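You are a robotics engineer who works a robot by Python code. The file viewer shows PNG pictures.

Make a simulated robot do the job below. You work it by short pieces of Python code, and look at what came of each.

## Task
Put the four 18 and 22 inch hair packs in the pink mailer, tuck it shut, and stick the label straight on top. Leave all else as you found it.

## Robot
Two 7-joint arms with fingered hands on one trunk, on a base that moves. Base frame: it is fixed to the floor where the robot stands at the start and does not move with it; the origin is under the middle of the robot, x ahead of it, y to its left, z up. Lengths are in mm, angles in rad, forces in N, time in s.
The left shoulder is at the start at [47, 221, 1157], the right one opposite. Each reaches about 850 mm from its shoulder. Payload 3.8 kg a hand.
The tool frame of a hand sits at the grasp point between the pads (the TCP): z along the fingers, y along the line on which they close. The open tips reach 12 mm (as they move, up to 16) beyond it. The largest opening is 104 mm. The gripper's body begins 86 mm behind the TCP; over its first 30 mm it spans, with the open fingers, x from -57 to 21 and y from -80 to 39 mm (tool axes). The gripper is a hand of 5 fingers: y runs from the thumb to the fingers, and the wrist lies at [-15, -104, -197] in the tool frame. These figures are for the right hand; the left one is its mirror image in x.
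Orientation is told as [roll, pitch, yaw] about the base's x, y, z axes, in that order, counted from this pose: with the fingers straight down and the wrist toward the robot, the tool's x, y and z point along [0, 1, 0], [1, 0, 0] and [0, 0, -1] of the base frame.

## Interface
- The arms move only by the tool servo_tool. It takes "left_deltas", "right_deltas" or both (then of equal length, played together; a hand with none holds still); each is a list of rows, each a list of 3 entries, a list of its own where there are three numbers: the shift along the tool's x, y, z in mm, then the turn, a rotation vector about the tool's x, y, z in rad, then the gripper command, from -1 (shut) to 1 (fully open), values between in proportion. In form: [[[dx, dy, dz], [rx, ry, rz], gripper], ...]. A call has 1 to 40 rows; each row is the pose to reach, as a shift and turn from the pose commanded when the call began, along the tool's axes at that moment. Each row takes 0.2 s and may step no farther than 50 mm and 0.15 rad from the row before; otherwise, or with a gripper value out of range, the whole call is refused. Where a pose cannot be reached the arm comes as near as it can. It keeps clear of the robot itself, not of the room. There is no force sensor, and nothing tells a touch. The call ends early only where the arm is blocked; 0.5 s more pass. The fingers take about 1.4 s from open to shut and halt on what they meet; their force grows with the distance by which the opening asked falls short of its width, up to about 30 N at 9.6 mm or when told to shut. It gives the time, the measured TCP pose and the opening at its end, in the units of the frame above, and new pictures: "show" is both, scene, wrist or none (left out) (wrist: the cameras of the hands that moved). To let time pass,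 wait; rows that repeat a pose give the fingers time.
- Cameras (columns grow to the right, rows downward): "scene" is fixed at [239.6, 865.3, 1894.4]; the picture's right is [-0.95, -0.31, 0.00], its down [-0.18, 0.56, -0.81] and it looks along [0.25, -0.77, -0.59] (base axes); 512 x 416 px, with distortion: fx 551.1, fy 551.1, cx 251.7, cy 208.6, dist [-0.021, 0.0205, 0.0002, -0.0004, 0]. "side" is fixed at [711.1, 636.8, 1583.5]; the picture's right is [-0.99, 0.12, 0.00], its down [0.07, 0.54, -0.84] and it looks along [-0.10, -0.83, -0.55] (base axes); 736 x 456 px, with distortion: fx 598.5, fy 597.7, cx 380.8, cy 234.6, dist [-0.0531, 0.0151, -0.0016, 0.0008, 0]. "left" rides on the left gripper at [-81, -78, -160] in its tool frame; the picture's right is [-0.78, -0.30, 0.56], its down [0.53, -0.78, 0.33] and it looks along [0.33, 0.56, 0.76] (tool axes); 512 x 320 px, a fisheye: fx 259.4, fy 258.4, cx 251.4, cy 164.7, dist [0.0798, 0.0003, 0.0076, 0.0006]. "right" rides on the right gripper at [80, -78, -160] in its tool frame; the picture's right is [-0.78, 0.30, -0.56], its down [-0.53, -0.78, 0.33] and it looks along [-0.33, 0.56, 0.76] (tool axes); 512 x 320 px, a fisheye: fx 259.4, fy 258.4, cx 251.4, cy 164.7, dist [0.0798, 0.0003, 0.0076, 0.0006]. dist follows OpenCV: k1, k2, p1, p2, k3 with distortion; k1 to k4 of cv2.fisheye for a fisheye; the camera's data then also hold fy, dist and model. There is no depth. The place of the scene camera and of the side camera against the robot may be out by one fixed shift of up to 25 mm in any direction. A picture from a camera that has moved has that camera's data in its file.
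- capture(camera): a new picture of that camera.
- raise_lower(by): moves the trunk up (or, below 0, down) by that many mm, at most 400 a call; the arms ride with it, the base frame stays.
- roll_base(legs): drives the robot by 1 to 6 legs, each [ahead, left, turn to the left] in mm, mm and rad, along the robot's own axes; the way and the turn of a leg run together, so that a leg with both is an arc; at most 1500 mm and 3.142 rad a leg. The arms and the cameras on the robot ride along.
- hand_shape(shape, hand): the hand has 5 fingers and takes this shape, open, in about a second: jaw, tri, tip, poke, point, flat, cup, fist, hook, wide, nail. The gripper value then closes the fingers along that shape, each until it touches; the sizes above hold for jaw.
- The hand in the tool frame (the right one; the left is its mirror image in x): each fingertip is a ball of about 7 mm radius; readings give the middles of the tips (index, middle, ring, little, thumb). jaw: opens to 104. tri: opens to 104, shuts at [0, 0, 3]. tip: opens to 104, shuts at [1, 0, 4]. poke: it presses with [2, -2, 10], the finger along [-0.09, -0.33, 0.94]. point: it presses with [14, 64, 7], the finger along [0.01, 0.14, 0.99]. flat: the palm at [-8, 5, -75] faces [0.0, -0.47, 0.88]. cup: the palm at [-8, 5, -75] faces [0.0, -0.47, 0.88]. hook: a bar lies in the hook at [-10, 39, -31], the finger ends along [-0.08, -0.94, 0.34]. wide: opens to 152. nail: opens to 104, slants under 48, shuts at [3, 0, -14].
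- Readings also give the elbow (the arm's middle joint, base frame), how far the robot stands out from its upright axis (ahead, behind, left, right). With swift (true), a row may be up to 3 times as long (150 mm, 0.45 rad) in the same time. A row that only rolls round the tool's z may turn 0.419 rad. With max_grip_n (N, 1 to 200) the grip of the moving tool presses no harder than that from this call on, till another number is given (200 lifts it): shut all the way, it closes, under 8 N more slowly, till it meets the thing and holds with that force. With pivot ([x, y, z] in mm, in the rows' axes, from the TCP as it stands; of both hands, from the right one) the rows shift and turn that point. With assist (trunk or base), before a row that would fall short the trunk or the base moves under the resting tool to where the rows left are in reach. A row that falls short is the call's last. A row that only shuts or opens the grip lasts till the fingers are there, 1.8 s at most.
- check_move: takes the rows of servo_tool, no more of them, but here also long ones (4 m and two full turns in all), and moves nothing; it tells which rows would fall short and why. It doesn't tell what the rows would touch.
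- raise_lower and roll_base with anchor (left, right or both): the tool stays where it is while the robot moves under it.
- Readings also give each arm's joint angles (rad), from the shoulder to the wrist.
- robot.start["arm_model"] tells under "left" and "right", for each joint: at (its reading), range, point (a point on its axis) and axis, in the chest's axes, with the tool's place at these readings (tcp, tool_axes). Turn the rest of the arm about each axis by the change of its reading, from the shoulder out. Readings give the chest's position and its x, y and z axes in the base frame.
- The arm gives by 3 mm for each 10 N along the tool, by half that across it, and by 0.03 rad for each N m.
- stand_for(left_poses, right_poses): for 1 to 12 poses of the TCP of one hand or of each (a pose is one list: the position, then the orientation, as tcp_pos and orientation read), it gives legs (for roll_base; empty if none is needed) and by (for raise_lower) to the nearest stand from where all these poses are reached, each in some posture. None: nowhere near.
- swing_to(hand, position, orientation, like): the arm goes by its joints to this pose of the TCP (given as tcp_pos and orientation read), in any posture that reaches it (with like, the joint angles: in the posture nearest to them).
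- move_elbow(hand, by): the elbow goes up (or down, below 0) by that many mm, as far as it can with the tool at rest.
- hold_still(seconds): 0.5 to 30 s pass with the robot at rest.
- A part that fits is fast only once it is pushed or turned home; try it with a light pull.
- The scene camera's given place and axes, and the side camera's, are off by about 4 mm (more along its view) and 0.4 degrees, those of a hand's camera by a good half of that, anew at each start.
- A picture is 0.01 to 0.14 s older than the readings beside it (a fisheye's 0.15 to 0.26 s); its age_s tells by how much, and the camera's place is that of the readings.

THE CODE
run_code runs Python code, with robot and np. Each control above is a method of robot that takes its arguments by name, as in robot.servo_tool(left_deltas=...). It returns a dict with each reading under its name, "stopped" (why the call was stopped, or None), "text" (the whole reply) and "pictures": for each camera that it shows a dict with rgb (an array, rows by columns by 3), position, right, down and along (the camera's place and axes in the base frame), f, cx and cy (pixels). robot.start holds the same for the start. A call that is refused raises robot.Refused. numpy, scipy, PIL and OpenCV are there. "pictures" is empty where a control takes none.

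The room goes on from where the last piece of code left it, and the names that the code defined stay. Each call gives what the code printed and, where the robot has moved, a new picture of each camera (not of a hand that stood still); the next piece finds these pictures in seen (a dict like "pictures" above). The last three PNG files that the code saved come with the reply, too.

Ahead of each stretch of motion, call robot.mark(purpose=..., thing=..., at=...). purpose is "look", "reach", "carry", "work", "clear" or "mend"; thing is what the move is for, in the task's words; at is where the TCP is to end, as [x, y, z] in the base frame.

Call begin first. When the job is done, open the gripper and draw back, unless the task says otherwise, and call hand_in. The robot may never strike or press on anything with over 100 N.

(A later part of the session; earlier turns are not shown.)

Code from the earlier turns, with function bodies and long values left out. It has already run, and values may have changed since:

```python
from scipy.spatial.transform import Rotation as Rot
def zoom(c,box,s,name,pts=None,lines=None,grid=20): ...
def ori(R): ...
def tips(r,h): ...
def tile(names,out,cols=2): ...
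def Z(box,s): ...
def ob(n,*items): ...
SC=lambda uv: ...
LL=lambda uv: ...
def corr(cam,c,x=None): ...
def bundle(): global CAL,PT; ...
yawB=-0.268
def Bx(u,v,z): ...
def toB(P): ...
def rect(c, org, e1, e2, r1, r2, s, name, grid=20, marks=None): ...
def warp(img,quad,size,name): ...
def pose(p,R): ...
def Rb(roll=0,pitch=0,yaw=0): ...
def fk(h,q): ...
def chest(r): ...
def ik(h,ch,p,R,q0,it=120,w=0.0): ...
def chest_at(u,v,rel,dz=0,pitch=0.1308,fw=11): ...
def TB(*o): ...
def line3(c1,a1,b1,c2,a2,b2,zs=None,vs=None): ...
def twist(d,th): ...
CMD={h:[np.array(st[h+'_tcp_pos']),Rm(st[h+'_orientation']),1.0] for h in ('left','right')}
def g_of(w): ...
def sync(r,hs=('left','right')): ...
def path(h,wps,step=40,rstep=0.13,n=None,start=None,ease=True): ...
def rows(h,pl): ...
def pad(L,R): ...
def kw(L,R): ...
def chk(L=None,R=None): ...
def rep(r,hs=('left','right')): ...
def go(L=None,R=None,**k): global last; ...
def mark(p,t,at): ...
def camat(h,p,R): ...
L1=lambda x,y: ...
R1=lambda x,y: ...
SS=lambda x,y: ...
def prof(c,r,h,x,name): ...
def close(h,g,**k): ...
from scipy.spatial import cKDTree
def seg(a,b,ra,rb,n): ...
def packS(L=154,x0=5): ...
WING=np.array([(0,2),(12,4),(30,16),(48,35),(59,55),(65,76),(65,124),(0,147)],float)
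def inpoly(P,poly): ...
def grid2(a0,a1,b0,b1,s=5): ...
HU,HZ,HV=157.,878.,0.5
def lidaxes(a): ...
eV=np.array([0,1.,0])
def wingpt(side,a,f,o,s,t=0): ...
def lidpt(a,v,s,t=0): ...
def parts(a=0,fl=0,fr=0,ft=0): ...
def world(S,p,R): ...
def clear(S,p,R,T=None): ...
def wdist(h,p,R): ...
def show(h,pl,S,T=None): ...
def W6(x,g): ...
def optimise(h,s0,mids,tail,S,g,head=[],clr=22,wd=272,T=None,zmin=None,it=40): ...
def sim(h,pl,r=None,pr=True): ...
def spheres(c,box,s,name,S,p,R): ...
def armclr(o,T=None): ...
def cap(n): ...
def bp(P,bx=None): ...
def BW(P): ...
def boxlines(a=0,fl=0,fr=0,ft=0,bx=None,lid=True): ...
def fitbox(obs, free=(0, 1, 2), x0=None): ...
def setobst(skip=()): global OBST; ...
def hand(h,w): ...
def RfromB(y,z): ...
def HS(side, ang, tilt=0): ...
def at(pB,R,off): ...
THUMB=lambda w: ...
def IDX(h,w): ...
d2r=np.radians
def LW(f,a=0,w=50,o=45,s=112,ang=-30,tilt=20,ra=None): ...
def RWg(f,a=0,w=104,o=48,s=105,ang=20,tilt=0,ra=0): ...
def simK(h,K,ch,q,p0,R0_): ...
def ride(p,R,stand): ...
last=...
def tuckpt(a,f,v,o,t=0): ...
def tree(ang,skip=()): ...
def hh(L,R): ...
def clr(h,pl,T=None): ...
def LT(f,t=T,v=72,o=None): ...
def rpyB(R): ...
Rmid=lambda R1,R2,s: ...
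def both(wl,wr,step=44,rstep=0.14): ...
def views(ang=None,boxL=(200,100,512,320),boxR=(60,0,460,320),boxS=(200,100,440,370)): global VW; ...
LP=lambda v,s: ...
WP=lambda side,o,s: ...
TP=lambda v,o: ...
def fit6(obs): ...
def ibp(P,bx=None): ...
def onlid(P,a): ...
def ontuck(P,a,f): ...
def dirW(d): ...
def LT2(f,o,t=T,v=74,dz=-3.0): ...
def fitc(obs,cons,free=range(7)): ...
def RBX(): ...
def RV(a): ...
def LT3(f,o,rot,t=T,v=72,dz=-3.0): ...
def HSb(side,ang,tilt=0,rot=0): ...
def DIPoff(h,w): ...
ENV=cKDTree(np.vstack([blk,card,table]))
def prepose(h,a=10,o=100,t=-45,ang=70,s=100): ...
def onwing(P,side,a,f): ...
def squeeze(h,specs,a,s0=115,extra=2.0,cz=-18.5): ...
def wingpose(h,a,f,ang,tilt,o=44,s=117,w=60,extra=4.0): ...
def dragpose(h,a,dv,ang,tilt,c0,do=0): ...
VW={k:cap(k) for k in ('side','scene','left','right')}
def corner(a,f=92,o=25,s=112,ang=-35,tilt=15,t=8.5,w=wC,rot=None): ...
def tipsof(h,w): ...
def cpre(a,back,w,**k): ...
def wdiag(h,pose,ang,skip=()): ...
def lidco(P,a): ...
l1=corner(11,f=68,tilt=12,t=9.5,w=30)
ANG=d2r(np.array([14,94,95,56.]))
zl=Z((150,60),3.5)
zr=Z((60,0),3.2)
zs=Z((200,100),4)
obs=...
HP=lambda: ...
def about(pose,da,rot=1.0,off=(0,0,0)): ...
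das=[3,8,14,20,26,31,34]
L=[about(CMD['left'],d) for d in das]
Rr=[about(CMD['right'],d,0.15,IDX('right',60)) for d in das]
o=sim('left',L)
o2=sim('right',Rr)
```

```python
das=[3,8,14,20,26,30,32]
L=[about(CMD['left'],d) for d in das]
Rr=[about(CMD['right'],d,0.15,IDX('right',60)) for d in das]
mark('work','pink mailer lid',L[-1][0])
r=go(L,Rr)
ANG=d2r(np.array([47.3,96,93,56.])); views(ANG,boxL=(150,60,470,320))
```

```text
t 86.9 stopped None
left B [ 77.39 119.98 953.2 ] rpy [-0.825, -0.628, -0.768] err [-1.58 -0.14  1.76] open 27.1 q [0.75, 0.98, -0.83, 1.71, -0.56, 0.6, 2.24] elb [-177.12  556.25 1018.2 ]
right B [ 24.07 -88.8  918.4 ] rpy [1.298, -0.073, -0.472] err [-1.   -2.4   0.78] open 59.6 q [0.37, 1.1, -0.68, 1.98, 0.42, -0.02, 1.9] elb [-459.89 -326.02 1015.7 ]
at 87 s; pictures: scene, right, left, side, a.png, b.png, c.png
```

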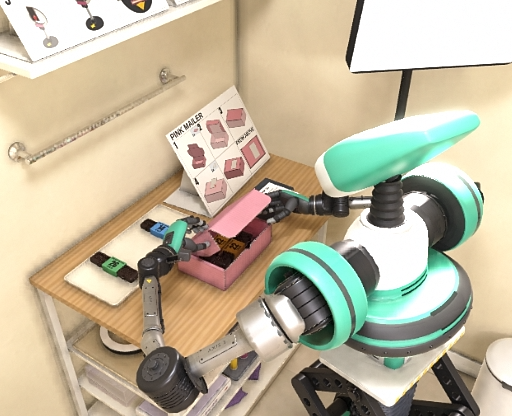

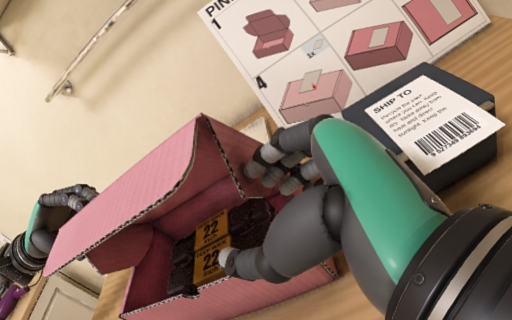

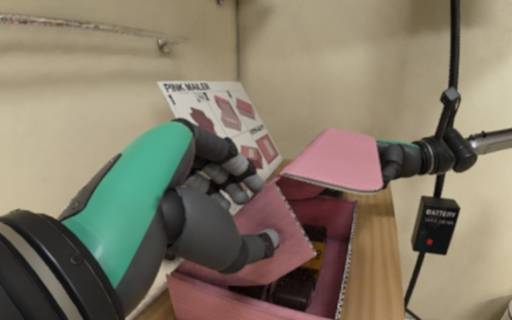

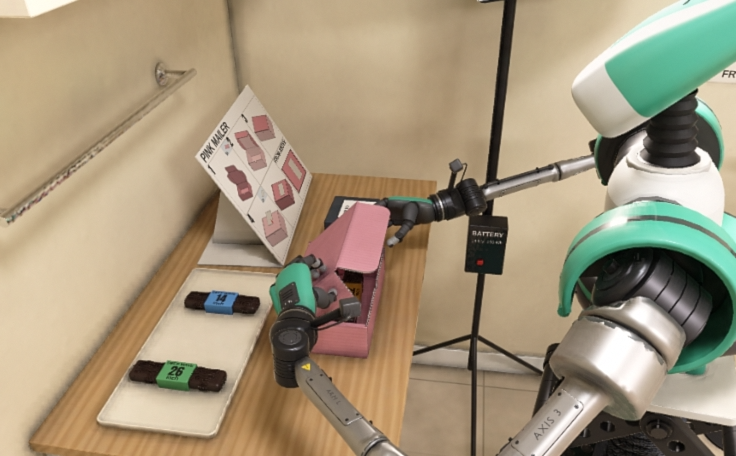

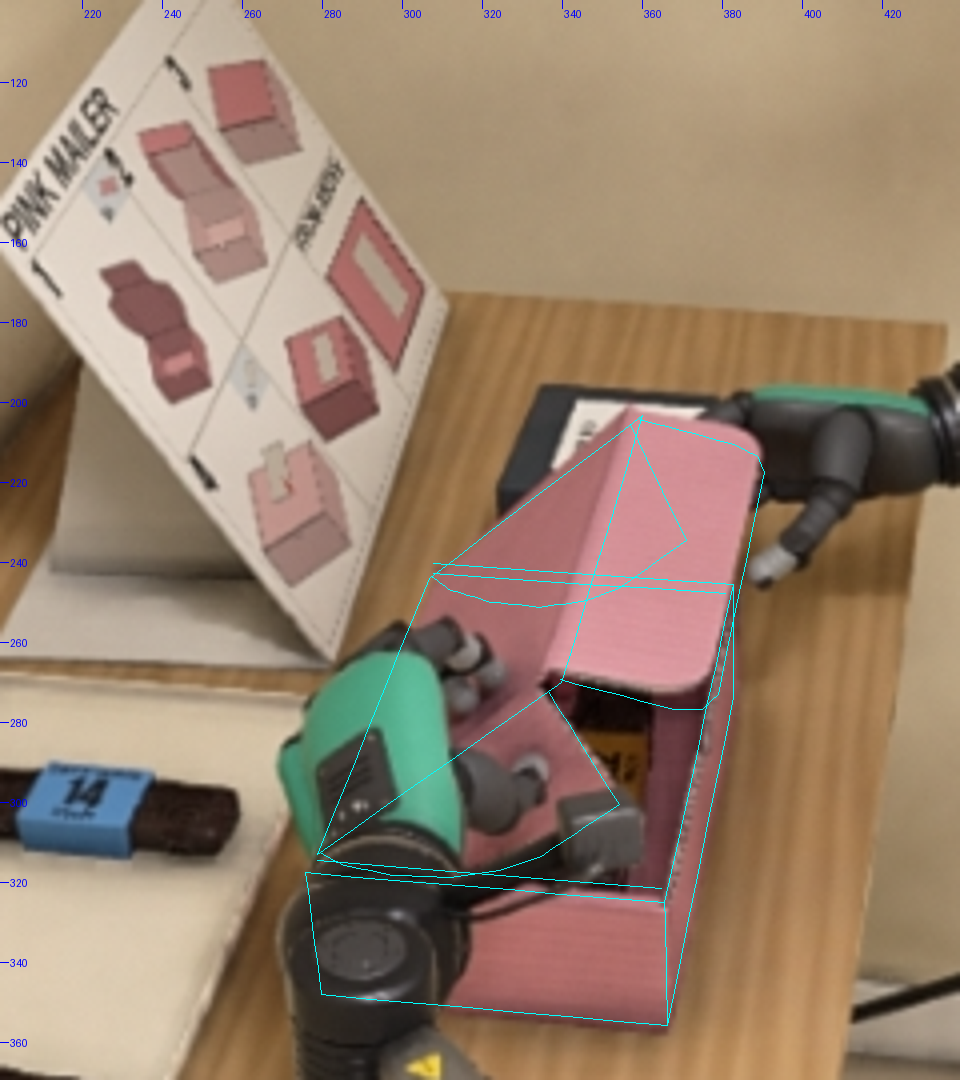

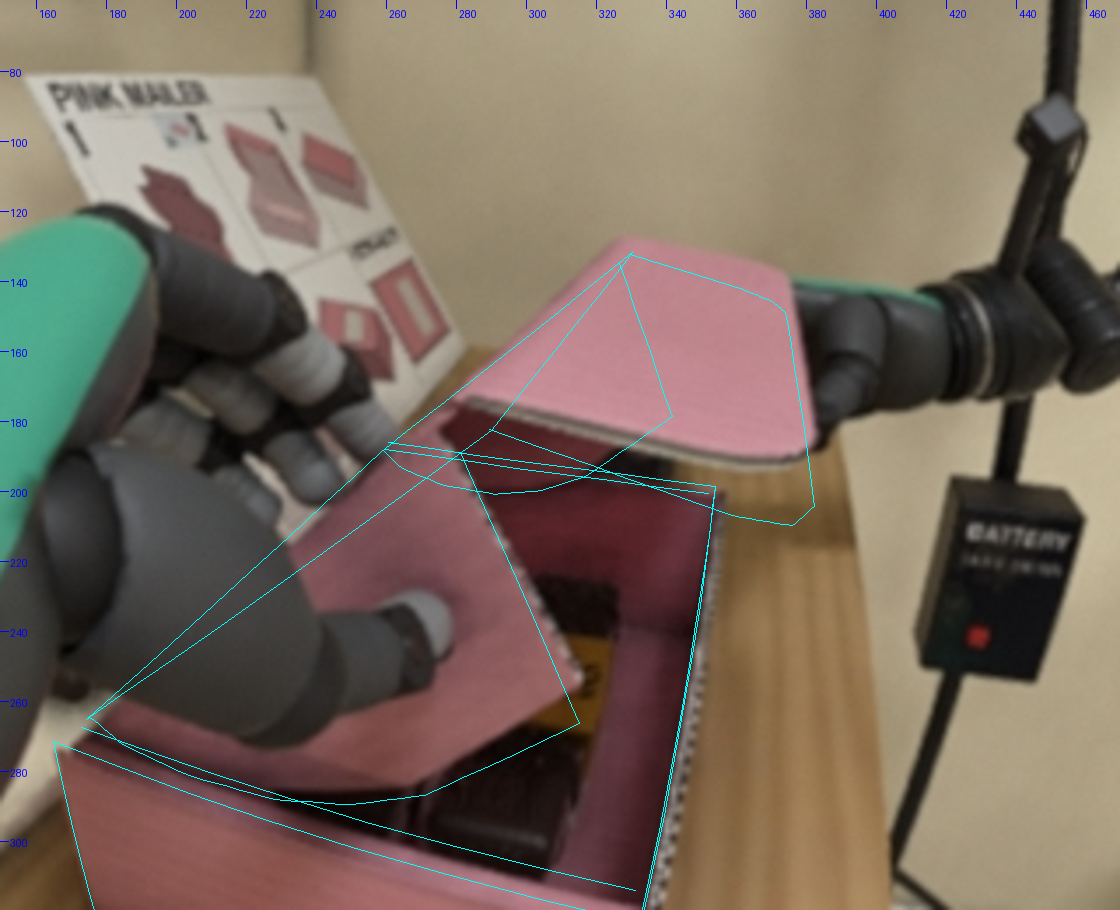

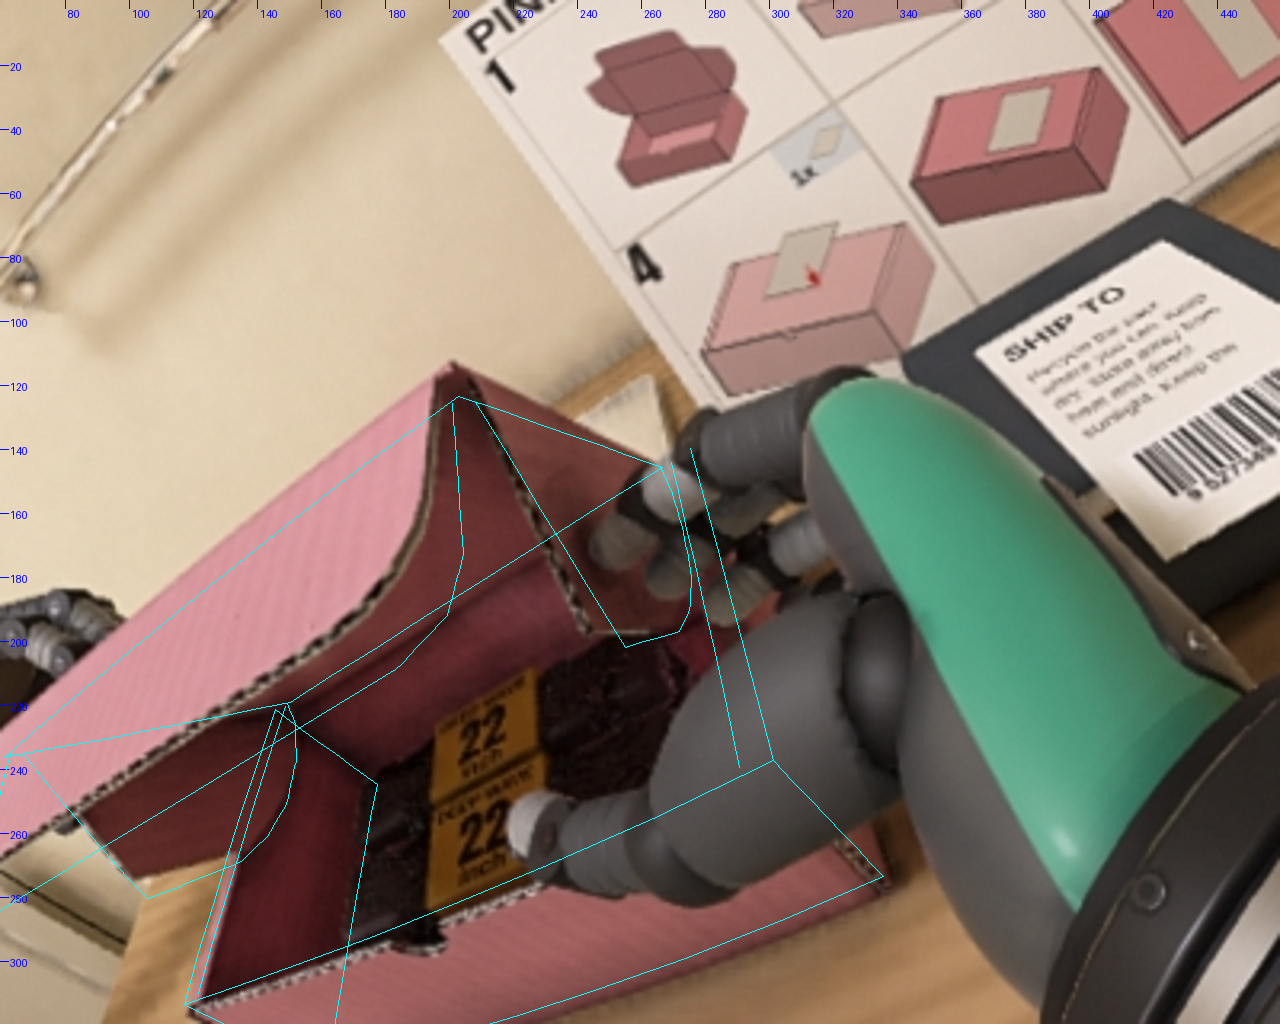

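```python
obs=[(VW['left'],zl(582,682),WP(1,65,122)),(VW['left'],zl(462,400),LP(109,153.8)),(VW['left'],zl(622,240),LP(-109,153.8)),
(VW['right'],zr(590,632),WP(-1,65,122)),(VW['right'],zr(452,364),LP(-109,153.8)),(VW['right'],zr(143,884),WP(1,65,122)),(VW['right'],zr(190,1014),np.array([0,123.5,878.])),(VW['right'],zr(890,890),np.array([0,-123.5,805.])),
(VW['side'],zs(550,672),LP(109,153.8)),(VW['side'],zs(630,407),LP(-109,153.8)),
(VW['side'],zs(671,1028),np.array([0,123.5,805.])),(VW['side'],zs(324,997),np.array([159,123.5,805.])),(VW['left'],zl(724,492),np.array([0,-123.5,878.])),(VW['left'],zl(58,748),np.array([159,123.5,878.]))]
x=fitc(obs,[],range(6))
BOX=x[:3]; ANG=x[3:]; setobst()
print(lidco(toB(tips(last,'left')),np.degrees(x[3])).round(0).tolist())
print(lidco(toB(tips(last,'right')),np.degrees(x[3])).round(0).tolist())
print(WING)
zoom(VW['left'],(150,150,380,320),5,'a.png',lines=boxlines(*ANG))
zoom(VW['left'],(260,150,380,220),9,'b.png')
zoom(VW['right'],(80,100,360,320),4.5,'c.png',lines=boxlines(*ANG))
```

```text
fit [ 8.2 13.6] deg [  1.6  44.  100.6  98.2  56. ] res [-1.  -0.   2.4 -1.1 -0.2 -0.7  0.3  0.8 -3.4  2.4 -0.6 -0.8 -2.1 -1.2 -1.  -2.8  0.2 -1.1  0.3 -0.2  0.5 -0.7  0.7 -0.5 -1.2 -1.5  0.6 -1.1]
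[[119.0, 89.0, -6.0], [102.0, 93.0, -7.0], [88.0, 99.0, -12.0], [75.0, 110.0, -23.0], [112.0, 116.0, 29.0]]
[[111.0, -113.0, 46.0], [99.0, -118.0, 58.0], [91.0, -126.0, 71.0], [85.0, -142.0, 81.0], [148.0, -81.0, 102.0]]
[[  0.   2.]
 [ 12.   4.]
 [ 30.  16.]
 [ 48.  35.]
 [ 59.  55.]
 [ 65.  76.]
 [ 65. 124.]
 [  0. 147.]]
at 87 s; pictures: a.png, b.png, c.png
```

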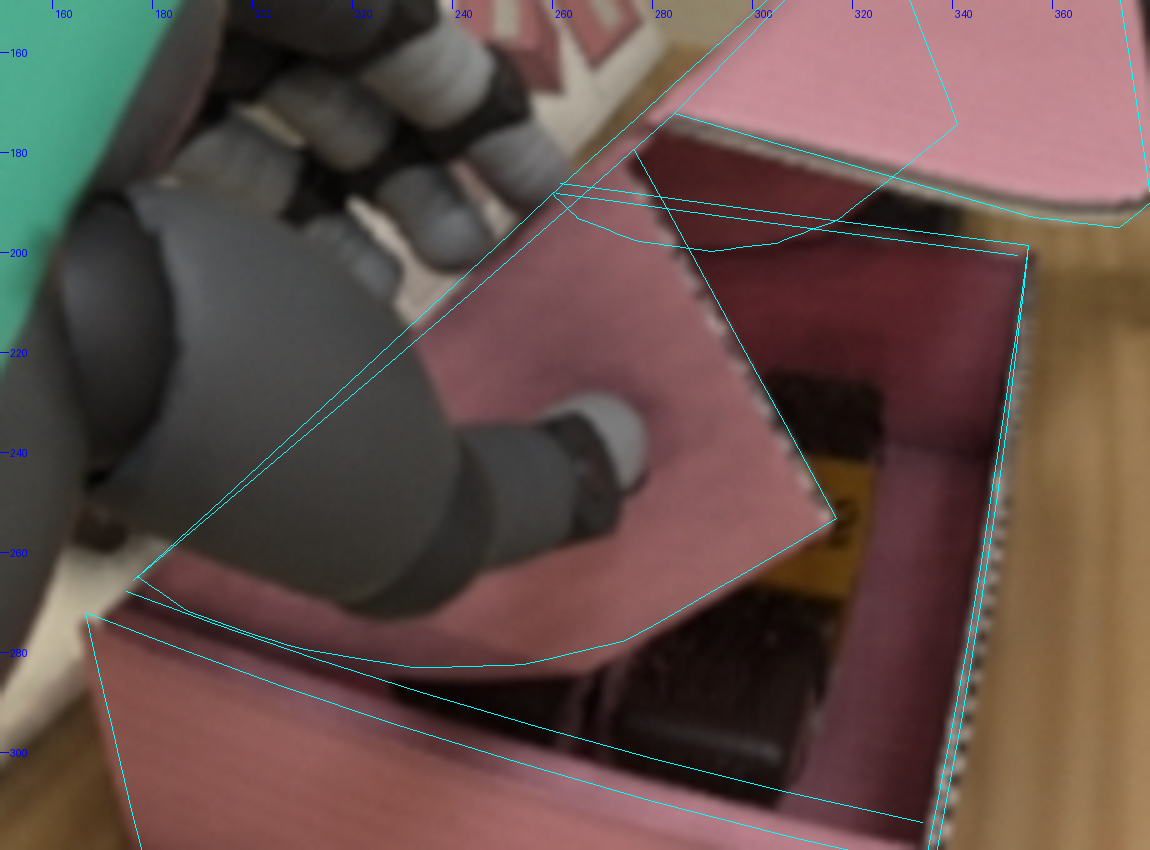

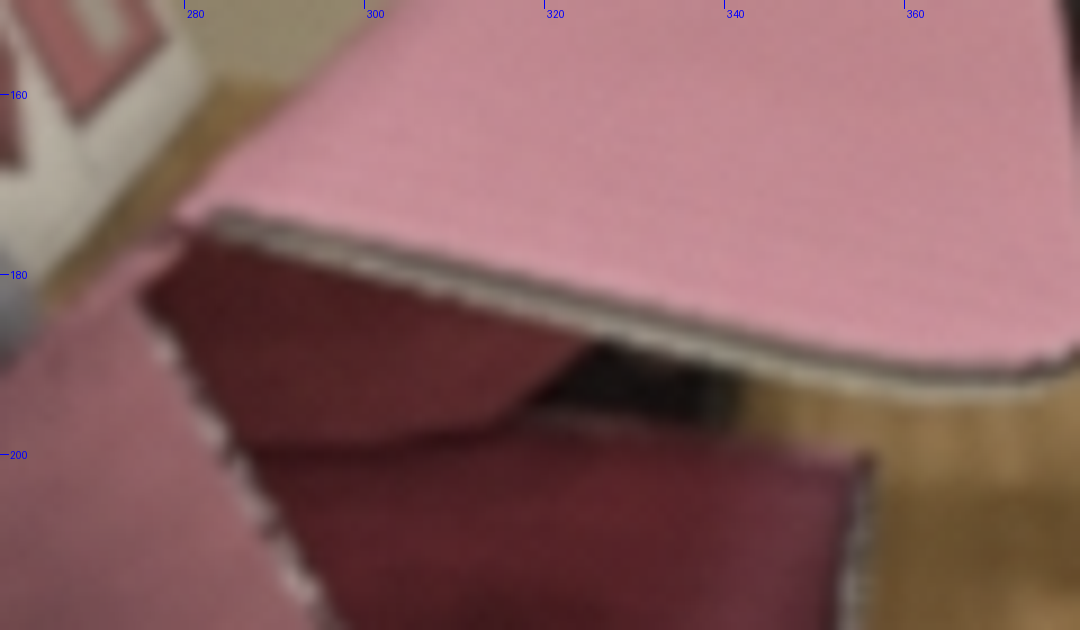

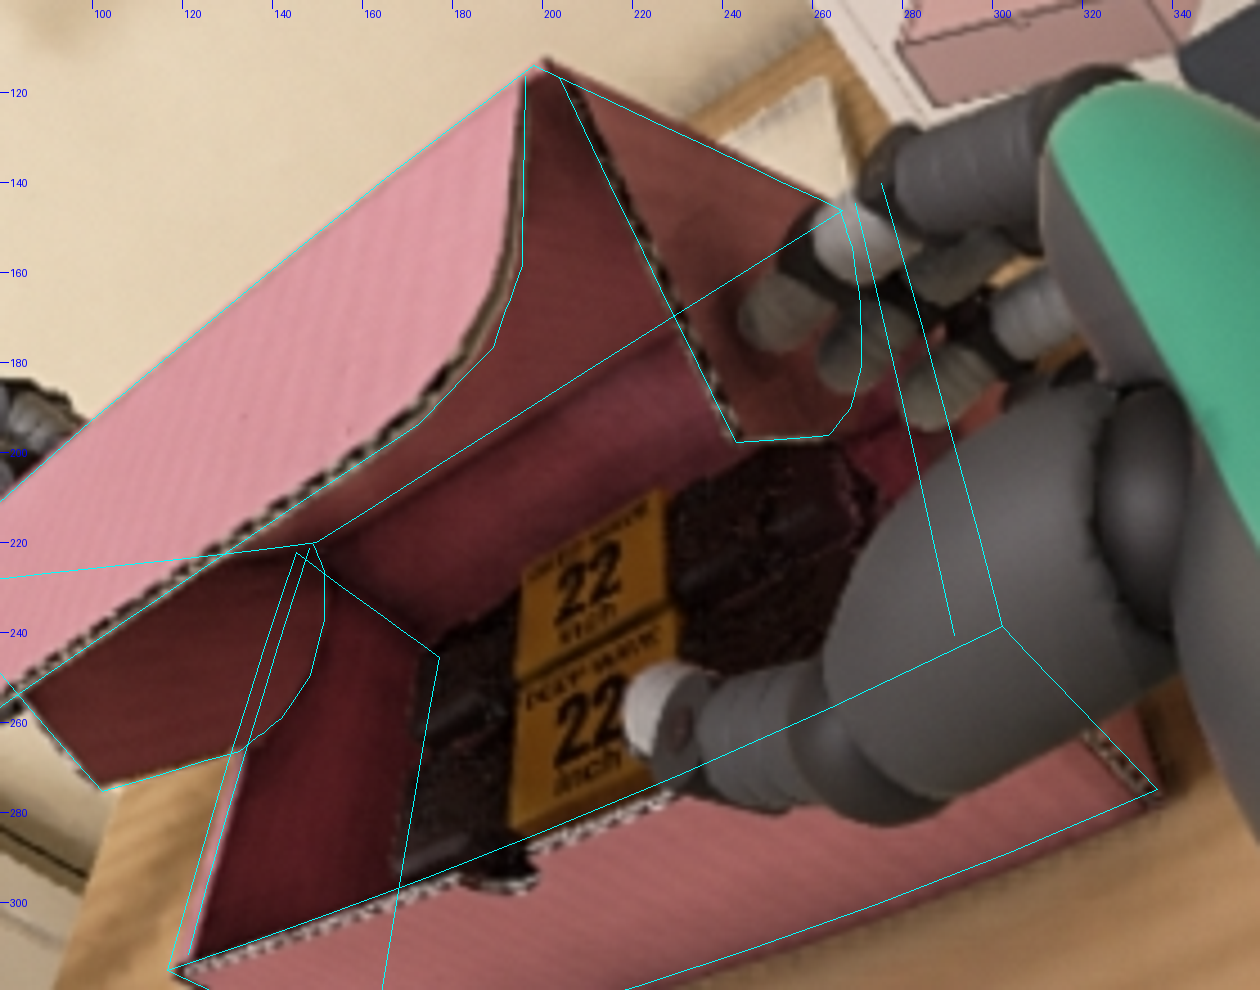

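```python
def tuckpose(a,f,o=38,s=134,v=0,tt=8.5,tf=8.5,dw=0):
    T=tuckpt(d2r(a),d2r(f),v,o,tt); F=lidpt(d2r(a),v,s,tf); d=F-T
    D=np.linalg.norm(d); pit=-np.arctan2(d[2],d[0])+np.arctan2(-1.2,D)
    y=np.array([np.cos(pit),0,-np.sin(pit)]); z=np.array([-np.sin(pit),0,-np.cos(pit)])
    R=RBX()@RfromB(y,z); w=D-13.9+dw
    return at(bp(F),R,[0,w/2+6.6,3.9]),R,g_of(w)
Rs=[]
for a,f in [(60,50),(60,56),(60,75),(60,95),(60,110),(65,110),(70,106),(72,104)]:
    ps=tuckpose(a,f); Rs.append(ps); print(a,f,ibp(toB(ps[0])).round(0),'w %.0f'%(52*(ps[2]+1)),np.degrees(ori(Rot.from_euler('z',-yawB).as_matrix()@ps[1])).round(0),wdiag('right',ps,[a,87,87,f],('wl','wr','back')))
pR,RR,gR=CMD['right']
T56=tree(d2r(np.array([54,87,87,56.])));T60=tree(d2r(np.array([61,87,87,56.])))
hov=tuckpose(60,56,tt=16,tf=16)
wr=[(pR+dirW(np.array([-26,-44,18.])),RR,gR),(BW(bp(np.array([-22,-150,990.]))),Rmid(RR,hov[1],0.3),g_of(56)),(BW(bp(np.array([2,-70,1002.]))),Rmid(RR,hov[1],0.75),g_of(50)),hov]
Rp=path('right',wr,step=36,rstep=0.13)
print(ibp(toB(pR))); print(len(Rp),clr('right',Rp,T56).round(0),clr('right',Rp,T60).round(0),clr('right',Rp,ENV if hasattr(ENV,'query') else cKDTree(ENV)).round(0))
o=sim('right',Rp+Rs)
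```

```text
60 50 [ 15.   0. 954.] w 46 [ 0. -4.  2.] {'lid': (0, 8), 'tuck': (0, 32), 'front': (66, 32), 'sides': (110, 16), 'env': (138, 32)}
60 56 [ 15.   0. 952.] w 46 [ 0. -7.  2.] {'lid': (0, 8), 'tuck': (0, 32), 'front': (62, 32), 'sides': (110, 16), 'env': (134, 32)}
60 75 [ 17.   0. 946.] w 43 [  0. -20.   2.] {'lid': (0, 8), 'tuck': (0, 32), 'front': (49, 32), 'sides': (110, 16), 'env': (122, 32)}
60 95 [ 21.   0. 941.] w 39 [  0. -33.   2.] {'lid': (0, 8), 'tuck': (0, 32), 'front': (38, 32), 'sides': (108, 24), 'env': (112, 32)}
60 110 [ 25.   0. 938.] w 35 [ -0. -44.   2.] {'lid': (0, 8), 'tuck': (0, 32), 'front': (34, 32), 'sides': (107, 24), 'env': (107, 32)}
65 110 [ 20.   1. 927.] w 35 [  0. -49.   2.] {'lid': (0, 8), 'tuck': (0, 32), 'front': (21, 32), 'sides': (98, 24), 'env': (94, 32)}
70 106 [ 15.   1. 915.] w 37 [  0. -51.   2.] {'lid': (0, 8), 'tuck': (0, 32), 'front': (8, 32), 'sides': (91, 24), 'env': (81, 32)}
72 104 [ 14.   1. 910.] w 37 [  0. -52.   2.] {'lid': (0, 8), 'tuck': (0, 32), 'front': (3, 32), 'sides': (88, 24), 'env': (76, 32)}
[ 14.13 -98.25 917.62]
13 [ 8. 16. 24. 35. 43. 44. 36. 25. 20. 21. 13.  0. -6.] [-8. 11. 34. 49. 55. 54. 46. 38. 35. 38. 32. 17.  9.] [ 21.  25.  53.  72.  86.  97. 108. 120. 135. 152. 164. 148. 139.]
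[0.36, 1.16, -0.68, 1.99, 0.44, 0.03, 1.92] 0 elb [-468.81 -333.43 1031.96] wr [-166.78 -228.42  953.41]
[0.29, 1.28, -0.61, 2.01, 0.49, 0.1, 1.96] 0 elb [-485.08 -344.78 1063.15] wr [-182.65 -256.49  967.46]
[0.54, 1.44, -0.81, 2.09, 0.44, 0.05, 2.05] 0 elb [-484.49 -356.45 1109.66] wr [-184.84 -261.96 1011.17]
[2.08, 1.48, -2.31, 2.13, 0.42, 0.02, 2.12] 0 elb [-476.28 -360.96 1156.24] wr [-181.99 -261.58 1046.98]
[2.4, 1.47, -2.55, 2.16, 1.49, -0.12, 1.01] 0 elb [-476.82 -360.71 1167.93] wr [-177.61 -257.56 1077.11]
[2.43, 1.44, -2.51, 2.18, 1.34, -0.23, 1.11] 0 elb [-469.71 -360.65 1176.83] wr [-170.56 -246.49 1100.09]
[2.44, 1.35, -2.47, 2.2, 1.19, -0.33, 1.26] 0 elb [-450.91 -359.12 1194.82] wr [-160.5  -222.75 1120.76]
[2.44, 1.23, -2.42, 2.21, 1.08, -0.43, 1.38] 0 elb [-423.62 -353.28 1218.23] wr [-148.56 -190.51 1139.1 ]
[2.43, 1.09, -2.37, 2.22, 1.04, -0.53, 1.46] 0 elb [-391.88 -341.01 1243.62] wr [-136.47 -153.28 1154.52]
[2.43, 0.94, -2.33, 2.2, 1.04, -0.62, 1.49] 0 elb [-360.23 -321.98 1268.51] wr [-125.35 -115.   1166.52]
[2.41, 0.77, -2.3, 2.18, 1.02, -0.71, 1.54] 0 elb [-324.04 -295.38 1287.22] wr [-115.07  -72.49 1164.51]
[2.36, 0.6, -2.26, 2.13, 1.01, -0.79, 1.59] 0 elb [-284.94 -260.59 1297.26] wr [-105.46  -26.6  1150.8 ]
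[2.34, 0.52, -2.25, 2.1, 1.01, -0.83, 1.6] 0 elb [-268.66 -243.12 1299.28] wr [-101.41   -6.15 1143.44]
[2.33, 0.5, -2.25, 2.07, 1.1, -0.81, 1.53] 0 elb [-265.56 -238.89 1300.29] wr [ -92.35   -5.89 1144.96]
[2.32, 0.51, -2.26, 2.11, 0.95, -0.83, 1.64] 0 elb [-266.51 -243.15 1296.38] wr [-104.84   -6.25 1134.65]
[2.24, 0.56, -2.29, 2.23, 0.5, -0.97, 1.93] 0 elb [-263.16 -256.13 1272.9 ] wr [-139.33   -7.21 1096.5 ]
[2.1, 0.57, -2.32, 2.27, 0.09, -1.18, 2.11] 0 elb [-252.07 -262.01 1239.35] wr [-166.     -7.95 1048.43]
[2.0, 0.54, -2.37, 2.25, -0.19, -1.35, 2.21] 0 elb [-240.22 -258.71 1212.39] wr [-178.49   -8.29 1007.73]
[1.92, 0.51, -2.41, 2.23, -0.33, -1.46, 2.25] 0 elb [-231.94 -253.81 1192.63] wr [-188.5    -8.58  977.25]
[1.87, 0.49, -2.43, 2.2, -0.4, -1.51, 2.28] 0 elb [-227.1  -249.92 1179.37] wr [-195.13   -8.75  957.5 ]
[1.85, 0.48, -2.44, 2.2, -0.43, -1.53, 2.29] 0 elb [-225.52 -248.44 1174.6 ] wr [-197.34   -8.81  950.56]
at 87 s; pictures: none, as the robot has not moved
```

```python
def tuckpose(a,f,o=38,s=134,v=0,tt=8.5,tf=8.5,dw=0,roll=0):
    T=tuckpt(d2r(a),d2r(f),v,o,tt); F=lidpt(d2r(a),v,s,tf); d=F-T
    D=np.linalg.norm(d); pit=-np.arctan2(d[2],d[0])+np.arctan2(-1.2,D)
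    y=np.array([np.cos(pit),0,-np.sin(pit)]); z=np.array([-np.sin(pit),0,-np.cos(pit)])
    z=z*np.cos(d2r(roll))+np.array([0,1.,0])*np.sin(d2r(roll))
    R=RBX()@RfromB(y,z); w=D-13.9+dw
    return at(bp(F),R,[0,w/2+6.6,3.9]),R,g_of(w)
hov=tuckpose(60,56,tt=16,tf=16)
T50=tree(d2r(np.array([50,87,87,56.])))
for name,wr in {
 'A':[(BW(bp(np.array([14,-136,932.]))),Rmid(RR,hov[1],0.08),g_of(44)),(BW(bp(np.array([22,-122,1000.]))),Rmid(RR,hov[1],0.3),g_of(46)),(BW(bp(np.array([16,-55,1002.]))),Rmid(RR,hov[1],0.7),g_of(50)),hov],
 'B':[(BW(bp(np.array([20,-138,930.]))),Rmid(RR,hov[1],0.05),g_of(44)),(BW(bp(np.array([38,-125,1005.]))),Rmid(RR,hov[1],0.15),g_of(46)),(BW(bp(np.array([30,-45,1005.]))),Rmid(RR,hov[1],0.5),g_of(50)),hov]}.items():
    Rp=path('right',wr,step=36,rstep=0.13)
    print(name,len(Rp),clr('right',Rp,T50).round(0),clr('right',Rp,T56).round(0),clr('right',Rp,T60).round(0),clr('right',Rp,ENV if hasattr(ENV,'query') else cKDTree(ENV)).round(0))
    o=sim('right',Rp+Rs[2::2]); chk(None,Rp)
```

```text
A 12 [ 7. 18.  2. 20. 18. 13.  8. 11. 11.  4. -7. -6.] [ 8. 12.  9. 28. 28. 21. 19. 22. 22. 14.  0. -6.] [-3.  5. 21. 39. 41. 38. 38. 40. 41. 32. 17.  9.] [ 17.  33.  70. 100. 110. 121. 135. 150. 163. 165. 147. 139.]
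[0.48, 1.17, -0.78, 1.96, 0.45, 0.02, 1.92] 0 elb [-457.17 -337.15 1039.55] wr [-156.42 -230.74  958.08]
[0.85, 1.31, -1.13, 1.98, 0.48, 0.01, 1.97] 0 elb [-448.2  -353.5  1088.74] wr [-150.95 -248.78  993.42]
[1.57, 1.35, -1.77, 2.04, 0.68, -0.06, 1.85] 0 elb [-434.81 -360.31 1139.33] wr [-142.41 -241.56 1045.44]
[2.03, 1.3, -2.14, 2.08, 0.97, -0.16, 1.61] 0 elb [-423.88 -359.25 1175.25] wr [-134.06 -228.91 1089.06]
[2.11, 1.25, -2.18, 2.1, 1.01, -0.26, 1.54] 0 elb [-413.36 -356.82 1187.7 ] wr [-129.15 -210.84 1108.15]
[2.15, 1.19, -2.17, 2.13, 1.0, -0.38, 1.52] 0 elb [-399.5  -352.97 1199.04] wr [-125.48 -185.89 1125.48]
[2.19, 1.12, -2.15, 2.16, 0.98, -0.5, 1.51] 0 elb [-381.38 -346.33 1212.78] wr [-122.15 -156.38 1141.13]
[2.22, 1.02, -2.14, 2.17, 0.99, -0.62, 1.51] 0 elb [-359.89 -335.7  1229.26] wr [-118.24 -124.78 1154.91]
[2.24, 0.91, -2.13, 2.17, 1.0, -0.72, 1.5] 0 elb [-336.14 -320.57 1246.12] wr [-113.36  -92.58 1163.64]
[2.24, 0.79, -2.13, 2.15, 1.0, -0.81, 1.51] 0 elb [-308.96 -300.45 1259.05] wr [-108.5   -58.49 1160.64]
[2.23, 0.65, -2.13, 2.12, 0.98, -0.89, 1.52] 0 elb [-279.75 -274.6  1267.84] wr [-103.64  -22.7  1149.73]
[2.22, 0.59, -2.13, 2.1, 0.98, -0.92, 1.52] 0 elb [-266.61 -261.04 1270.52] wr [-101.4    -6.15 1143.45]
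[2.13, 0.63, -2.18, 2.23, 0.49, -1.02, 1.82] 0 elb [-265.23 -272.33 1245.77] wr [-139.34   -7.22 1096.5 ]
[1.9, 0.62, -2.28, 2.25, -0.23, -1.33, 2.11] 0 elb [-250.08 -274.59 1187.66] wr [-178.5    -8.3  1007.73]
[1.78, 0.57, -2.35, 2.21, -0.46, -1.47, 2.18] 0 elb [-240.72 -267.17 1156.53] wr [-195.19   -8.81  957.57]
every row is in reach
right fingertips at the last pose, as now bent (base frame): [[660.0, -251.0, 961.0], [657.0, -268.0, 961.0], [652.0, -284.0, 965.0], [650.0, -299.0, 977.0], [587.0, -239.0, 953.0]]
B 14 [ 7. 22.  3. 20. 21. 15. 12. 15. 16. 13.  8. -1. -8. -6.] [ 7. 16.  5. 27. 28. 25. 22. 26. 27. 23. 17.  8. -1. -6.] [-3.  7. 14. 37. 39. 39. 39. 40. 40. 37. 31. 23. 14.  9.] [ 15.  28.  62.  96. 108. 124. 140. 155. 165. 173. 167. 156. 144. 139.]
[0.47, 1.16, -0.78, 1.95, 0.45, 0.02, 1.92] 0 elb [-456.25 -335.26 1035.3 ] wr [-154.97 -229.97  954.34]
[0.77, 1.26, -1.04, 1.94, 0.47, 0.04, 1.99] 0 elb [-445.28 -349.8  1075.12] wr [-145.17 -251.06  982.38]
[1.13, 1.31, -1.35, 1.98, 0.49, -0.01, 2.06] 0 elb [-434.54 -356.45 1106.51] wr [-135.9  -247.16 1021.17]
[1.63, 1.31, -1.77, 2.01, 0.62, -0.05, 2.02] 0 elb [-422.53 -359.36 1143.27] wr [-126.96 -239.34 1061.77]
[1.85, 1.26, -1.96, 2.05, 0.69, -0.15, 1.94] 0 elb [-409.25 -357.76 1163.16] wr [-122.86 -216.86 1082.26]
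[1.95, 1.2, -2.02, 2.1, 0.73, -0.27, 1.87] 0 elb [-393.95 -354.24 1176.6 ] wr [-120.39 -187.75 1100.04]
[2.02, 1.13, -2.04, 2.13, 0.77, -0.39, 1.82] 0 elb [-376.26 -348.46 1190.61] wr [-118.03 -157.97 1116.88]
[2.08, 1.05, -2.07, 2.15, 0.82, -0.5, 1.76] 0 elb [-358.95 -340.5  1206.55] wr [-115.39 -131.65 1132.58]
[2.14, 0.97, -2.08, 2.16, 0.87, -0.59, 1.7] 0 elb [-342.57 -330.62 1222.36] wr [-112.46 -108.26 1144.8 ]
[2.17, 0.89, -2.09, 2.15, 0.91, -0.68, 1.65] 0 elb [-324.96 -318.13 1236.71] wr [-109.61  -83.97 1151.82]
[2.2, 0.8, -2.1, 2.15, 0.94, -0.76, 1.62] 0 elb [-307.   -303.2  1249.44] wr [-106.9   -59.7  1154.16]
[2.21, 0.71, -2.12, 2.13, 0.96, -0.83, 1.58] 0 elb [-289.55 -286.4  1260.16] wr [-104.42  -36.37 1152.33]
[2.22, 0.62, -2.13, 2.11, 0.98, -0.89, 1.54] 0 elb [-273.37 -268.55 1268.6 ] wr [-102.25  -14.93 1146.91]
[2.22, 0.59, -2.14, 2.1, 0.98, -0.92, 1.52] 0 elb [-266.67 -260.45 1271.61] wr [-101.4    -6.15 1143.45]
[2.13, 0.62, -2.19, 2.23, 0.5, -1.02, 1.82] 0 elb [-265.14 -271.8  1246.79] wr [-139.34   -7.22 1096.5 ]
[1.9, 0.61, -2.28, 2.25, -0.23, -1.33, 2.11] 0 elb [-249.7  -274.07 1188.58] wr [-178.5    -8.3  1007.73]
[1.78, 0.57, -2.35, 2.21, -0.46, -1.47, 2.19] 0 elb [-240.21 -266.61 1157.37] wr [-195.19   -8.81  957.57]
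every row is in reach
right fingertips at the last pose, as now bent (base frame): [[660.0, -251.0, 961.0], [657.0, -268.0, 961.0], [652.0, -284.0, 965.0], [650.0, -299.0, 977.0], [587.0, -239.0, 953.0]]
at 87 s; pictures: scene, side
```

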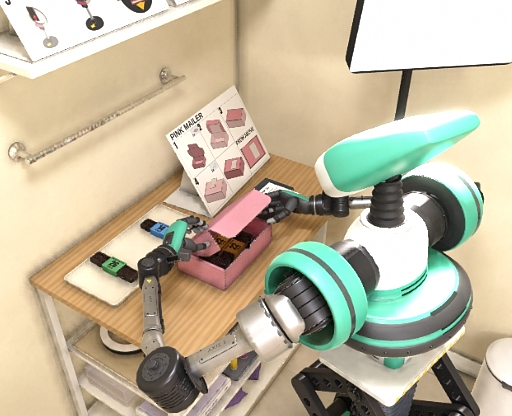

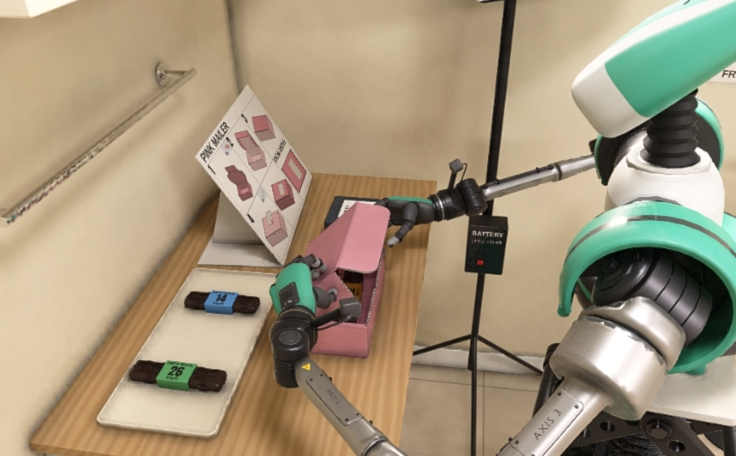

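```python
pR,RR,gR=CMD['right']
hov=tuckpose(60,56,tt=17,tf=14)
r1=(pR+dirW(np.array([-1,-3,-1.])),RR,gR); r2=(pR+dirW(np.array([-2,-9,0.])),RR,g_of(56))
wr=[(BW(bp(np.array([16,-148,936.]))),Rmid(RR,hov[1],0.05),g_of(44)),(BW(bp(np.array([34,-138,1005.]))),Rmid(RR,hov[1],0.15),g_of(46)),(BW(bp(np.array([30,-50,1005.]))),Rmid(RR,hov[1],0.5),g_of(50)),hov]
Rp=[r1,r2]+path('right',wr,step=38,rstep=0.13,start=r2)
das=[2.5,5.5,7.5,9,10.5,12.5,14.5,16]; dv=[0.5,2,5,7,7,7,7,7]
L=[]
for d,v in zip(das,dv):
    p,R,g=about(CMD['left'],d); L.append((p+dirW(eV)*v,R,g))
L2,R2=pad(L,Rp); aa=das+[16]*20
ENVT=ENV if hasattr(ENV,'query') else cKDTree(ENV)
print([round(clr('right',[x],tree(d2r(np.array([44+a_,87,87,56.]))))[0]) for x,a_ in zip(R2,aa)],clr('right',Rp,ENVT).round(0),hh(L,Rp).round(0))
print(wdiag('left',L[-1],[60,87,87,56]))
mark('work','pink mailer lid',hov[0])
r=go(L,Rp)
ANG=d2r(np.array([60,87,87,56.])); views(ANG,boxL=(150,60,470,320))
```

```text
[-6, -1, 17, 19, 22, 34, 36, 38, 39, 39, 37, 30, 22, 12, 6] [ 22.  19.  13.  34.  71.  98. 111. 129. 147. 160. 169. 169. 158. 146. 140.] [188. 192. 211. 227. 222. 215. 192. 168. 150. 136. 120. 105.  92.  82.  79.]
{'lid': (-3, 0), 'wl': (3, 32), 'wr': (199, 0), 'tuck': (29, 0), 'front': (48, 32), 'back': (69, 24), 'sides': (23, 32), 'env': (97, 32)}
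t 90.9 stopped None
left B [ 60.75 125.05 927.6 ] rpy [-0.532, -0.811, -0.962] err [-1.01 -1.59  1.96] open 27.2 q [0.56, 0.98, -0.71, 1.78, -0.53, 0.58, 1.86] elb [-199.77  563.21 1003.6 ]
right B [ 22.33  11.21 960.2 ] rpy [-0.004, -0.077, 0.022] err [-1.06 -1.13  1.56] open 51.0 q [2.45, 0.43, -2.35, 2.09, 1.12, -0.74, 1.61] elb [-272.14 -221.57 1324.6 ]
at 91 s; pictures: scene, right, left, side, a.png, b.png, c.png
```

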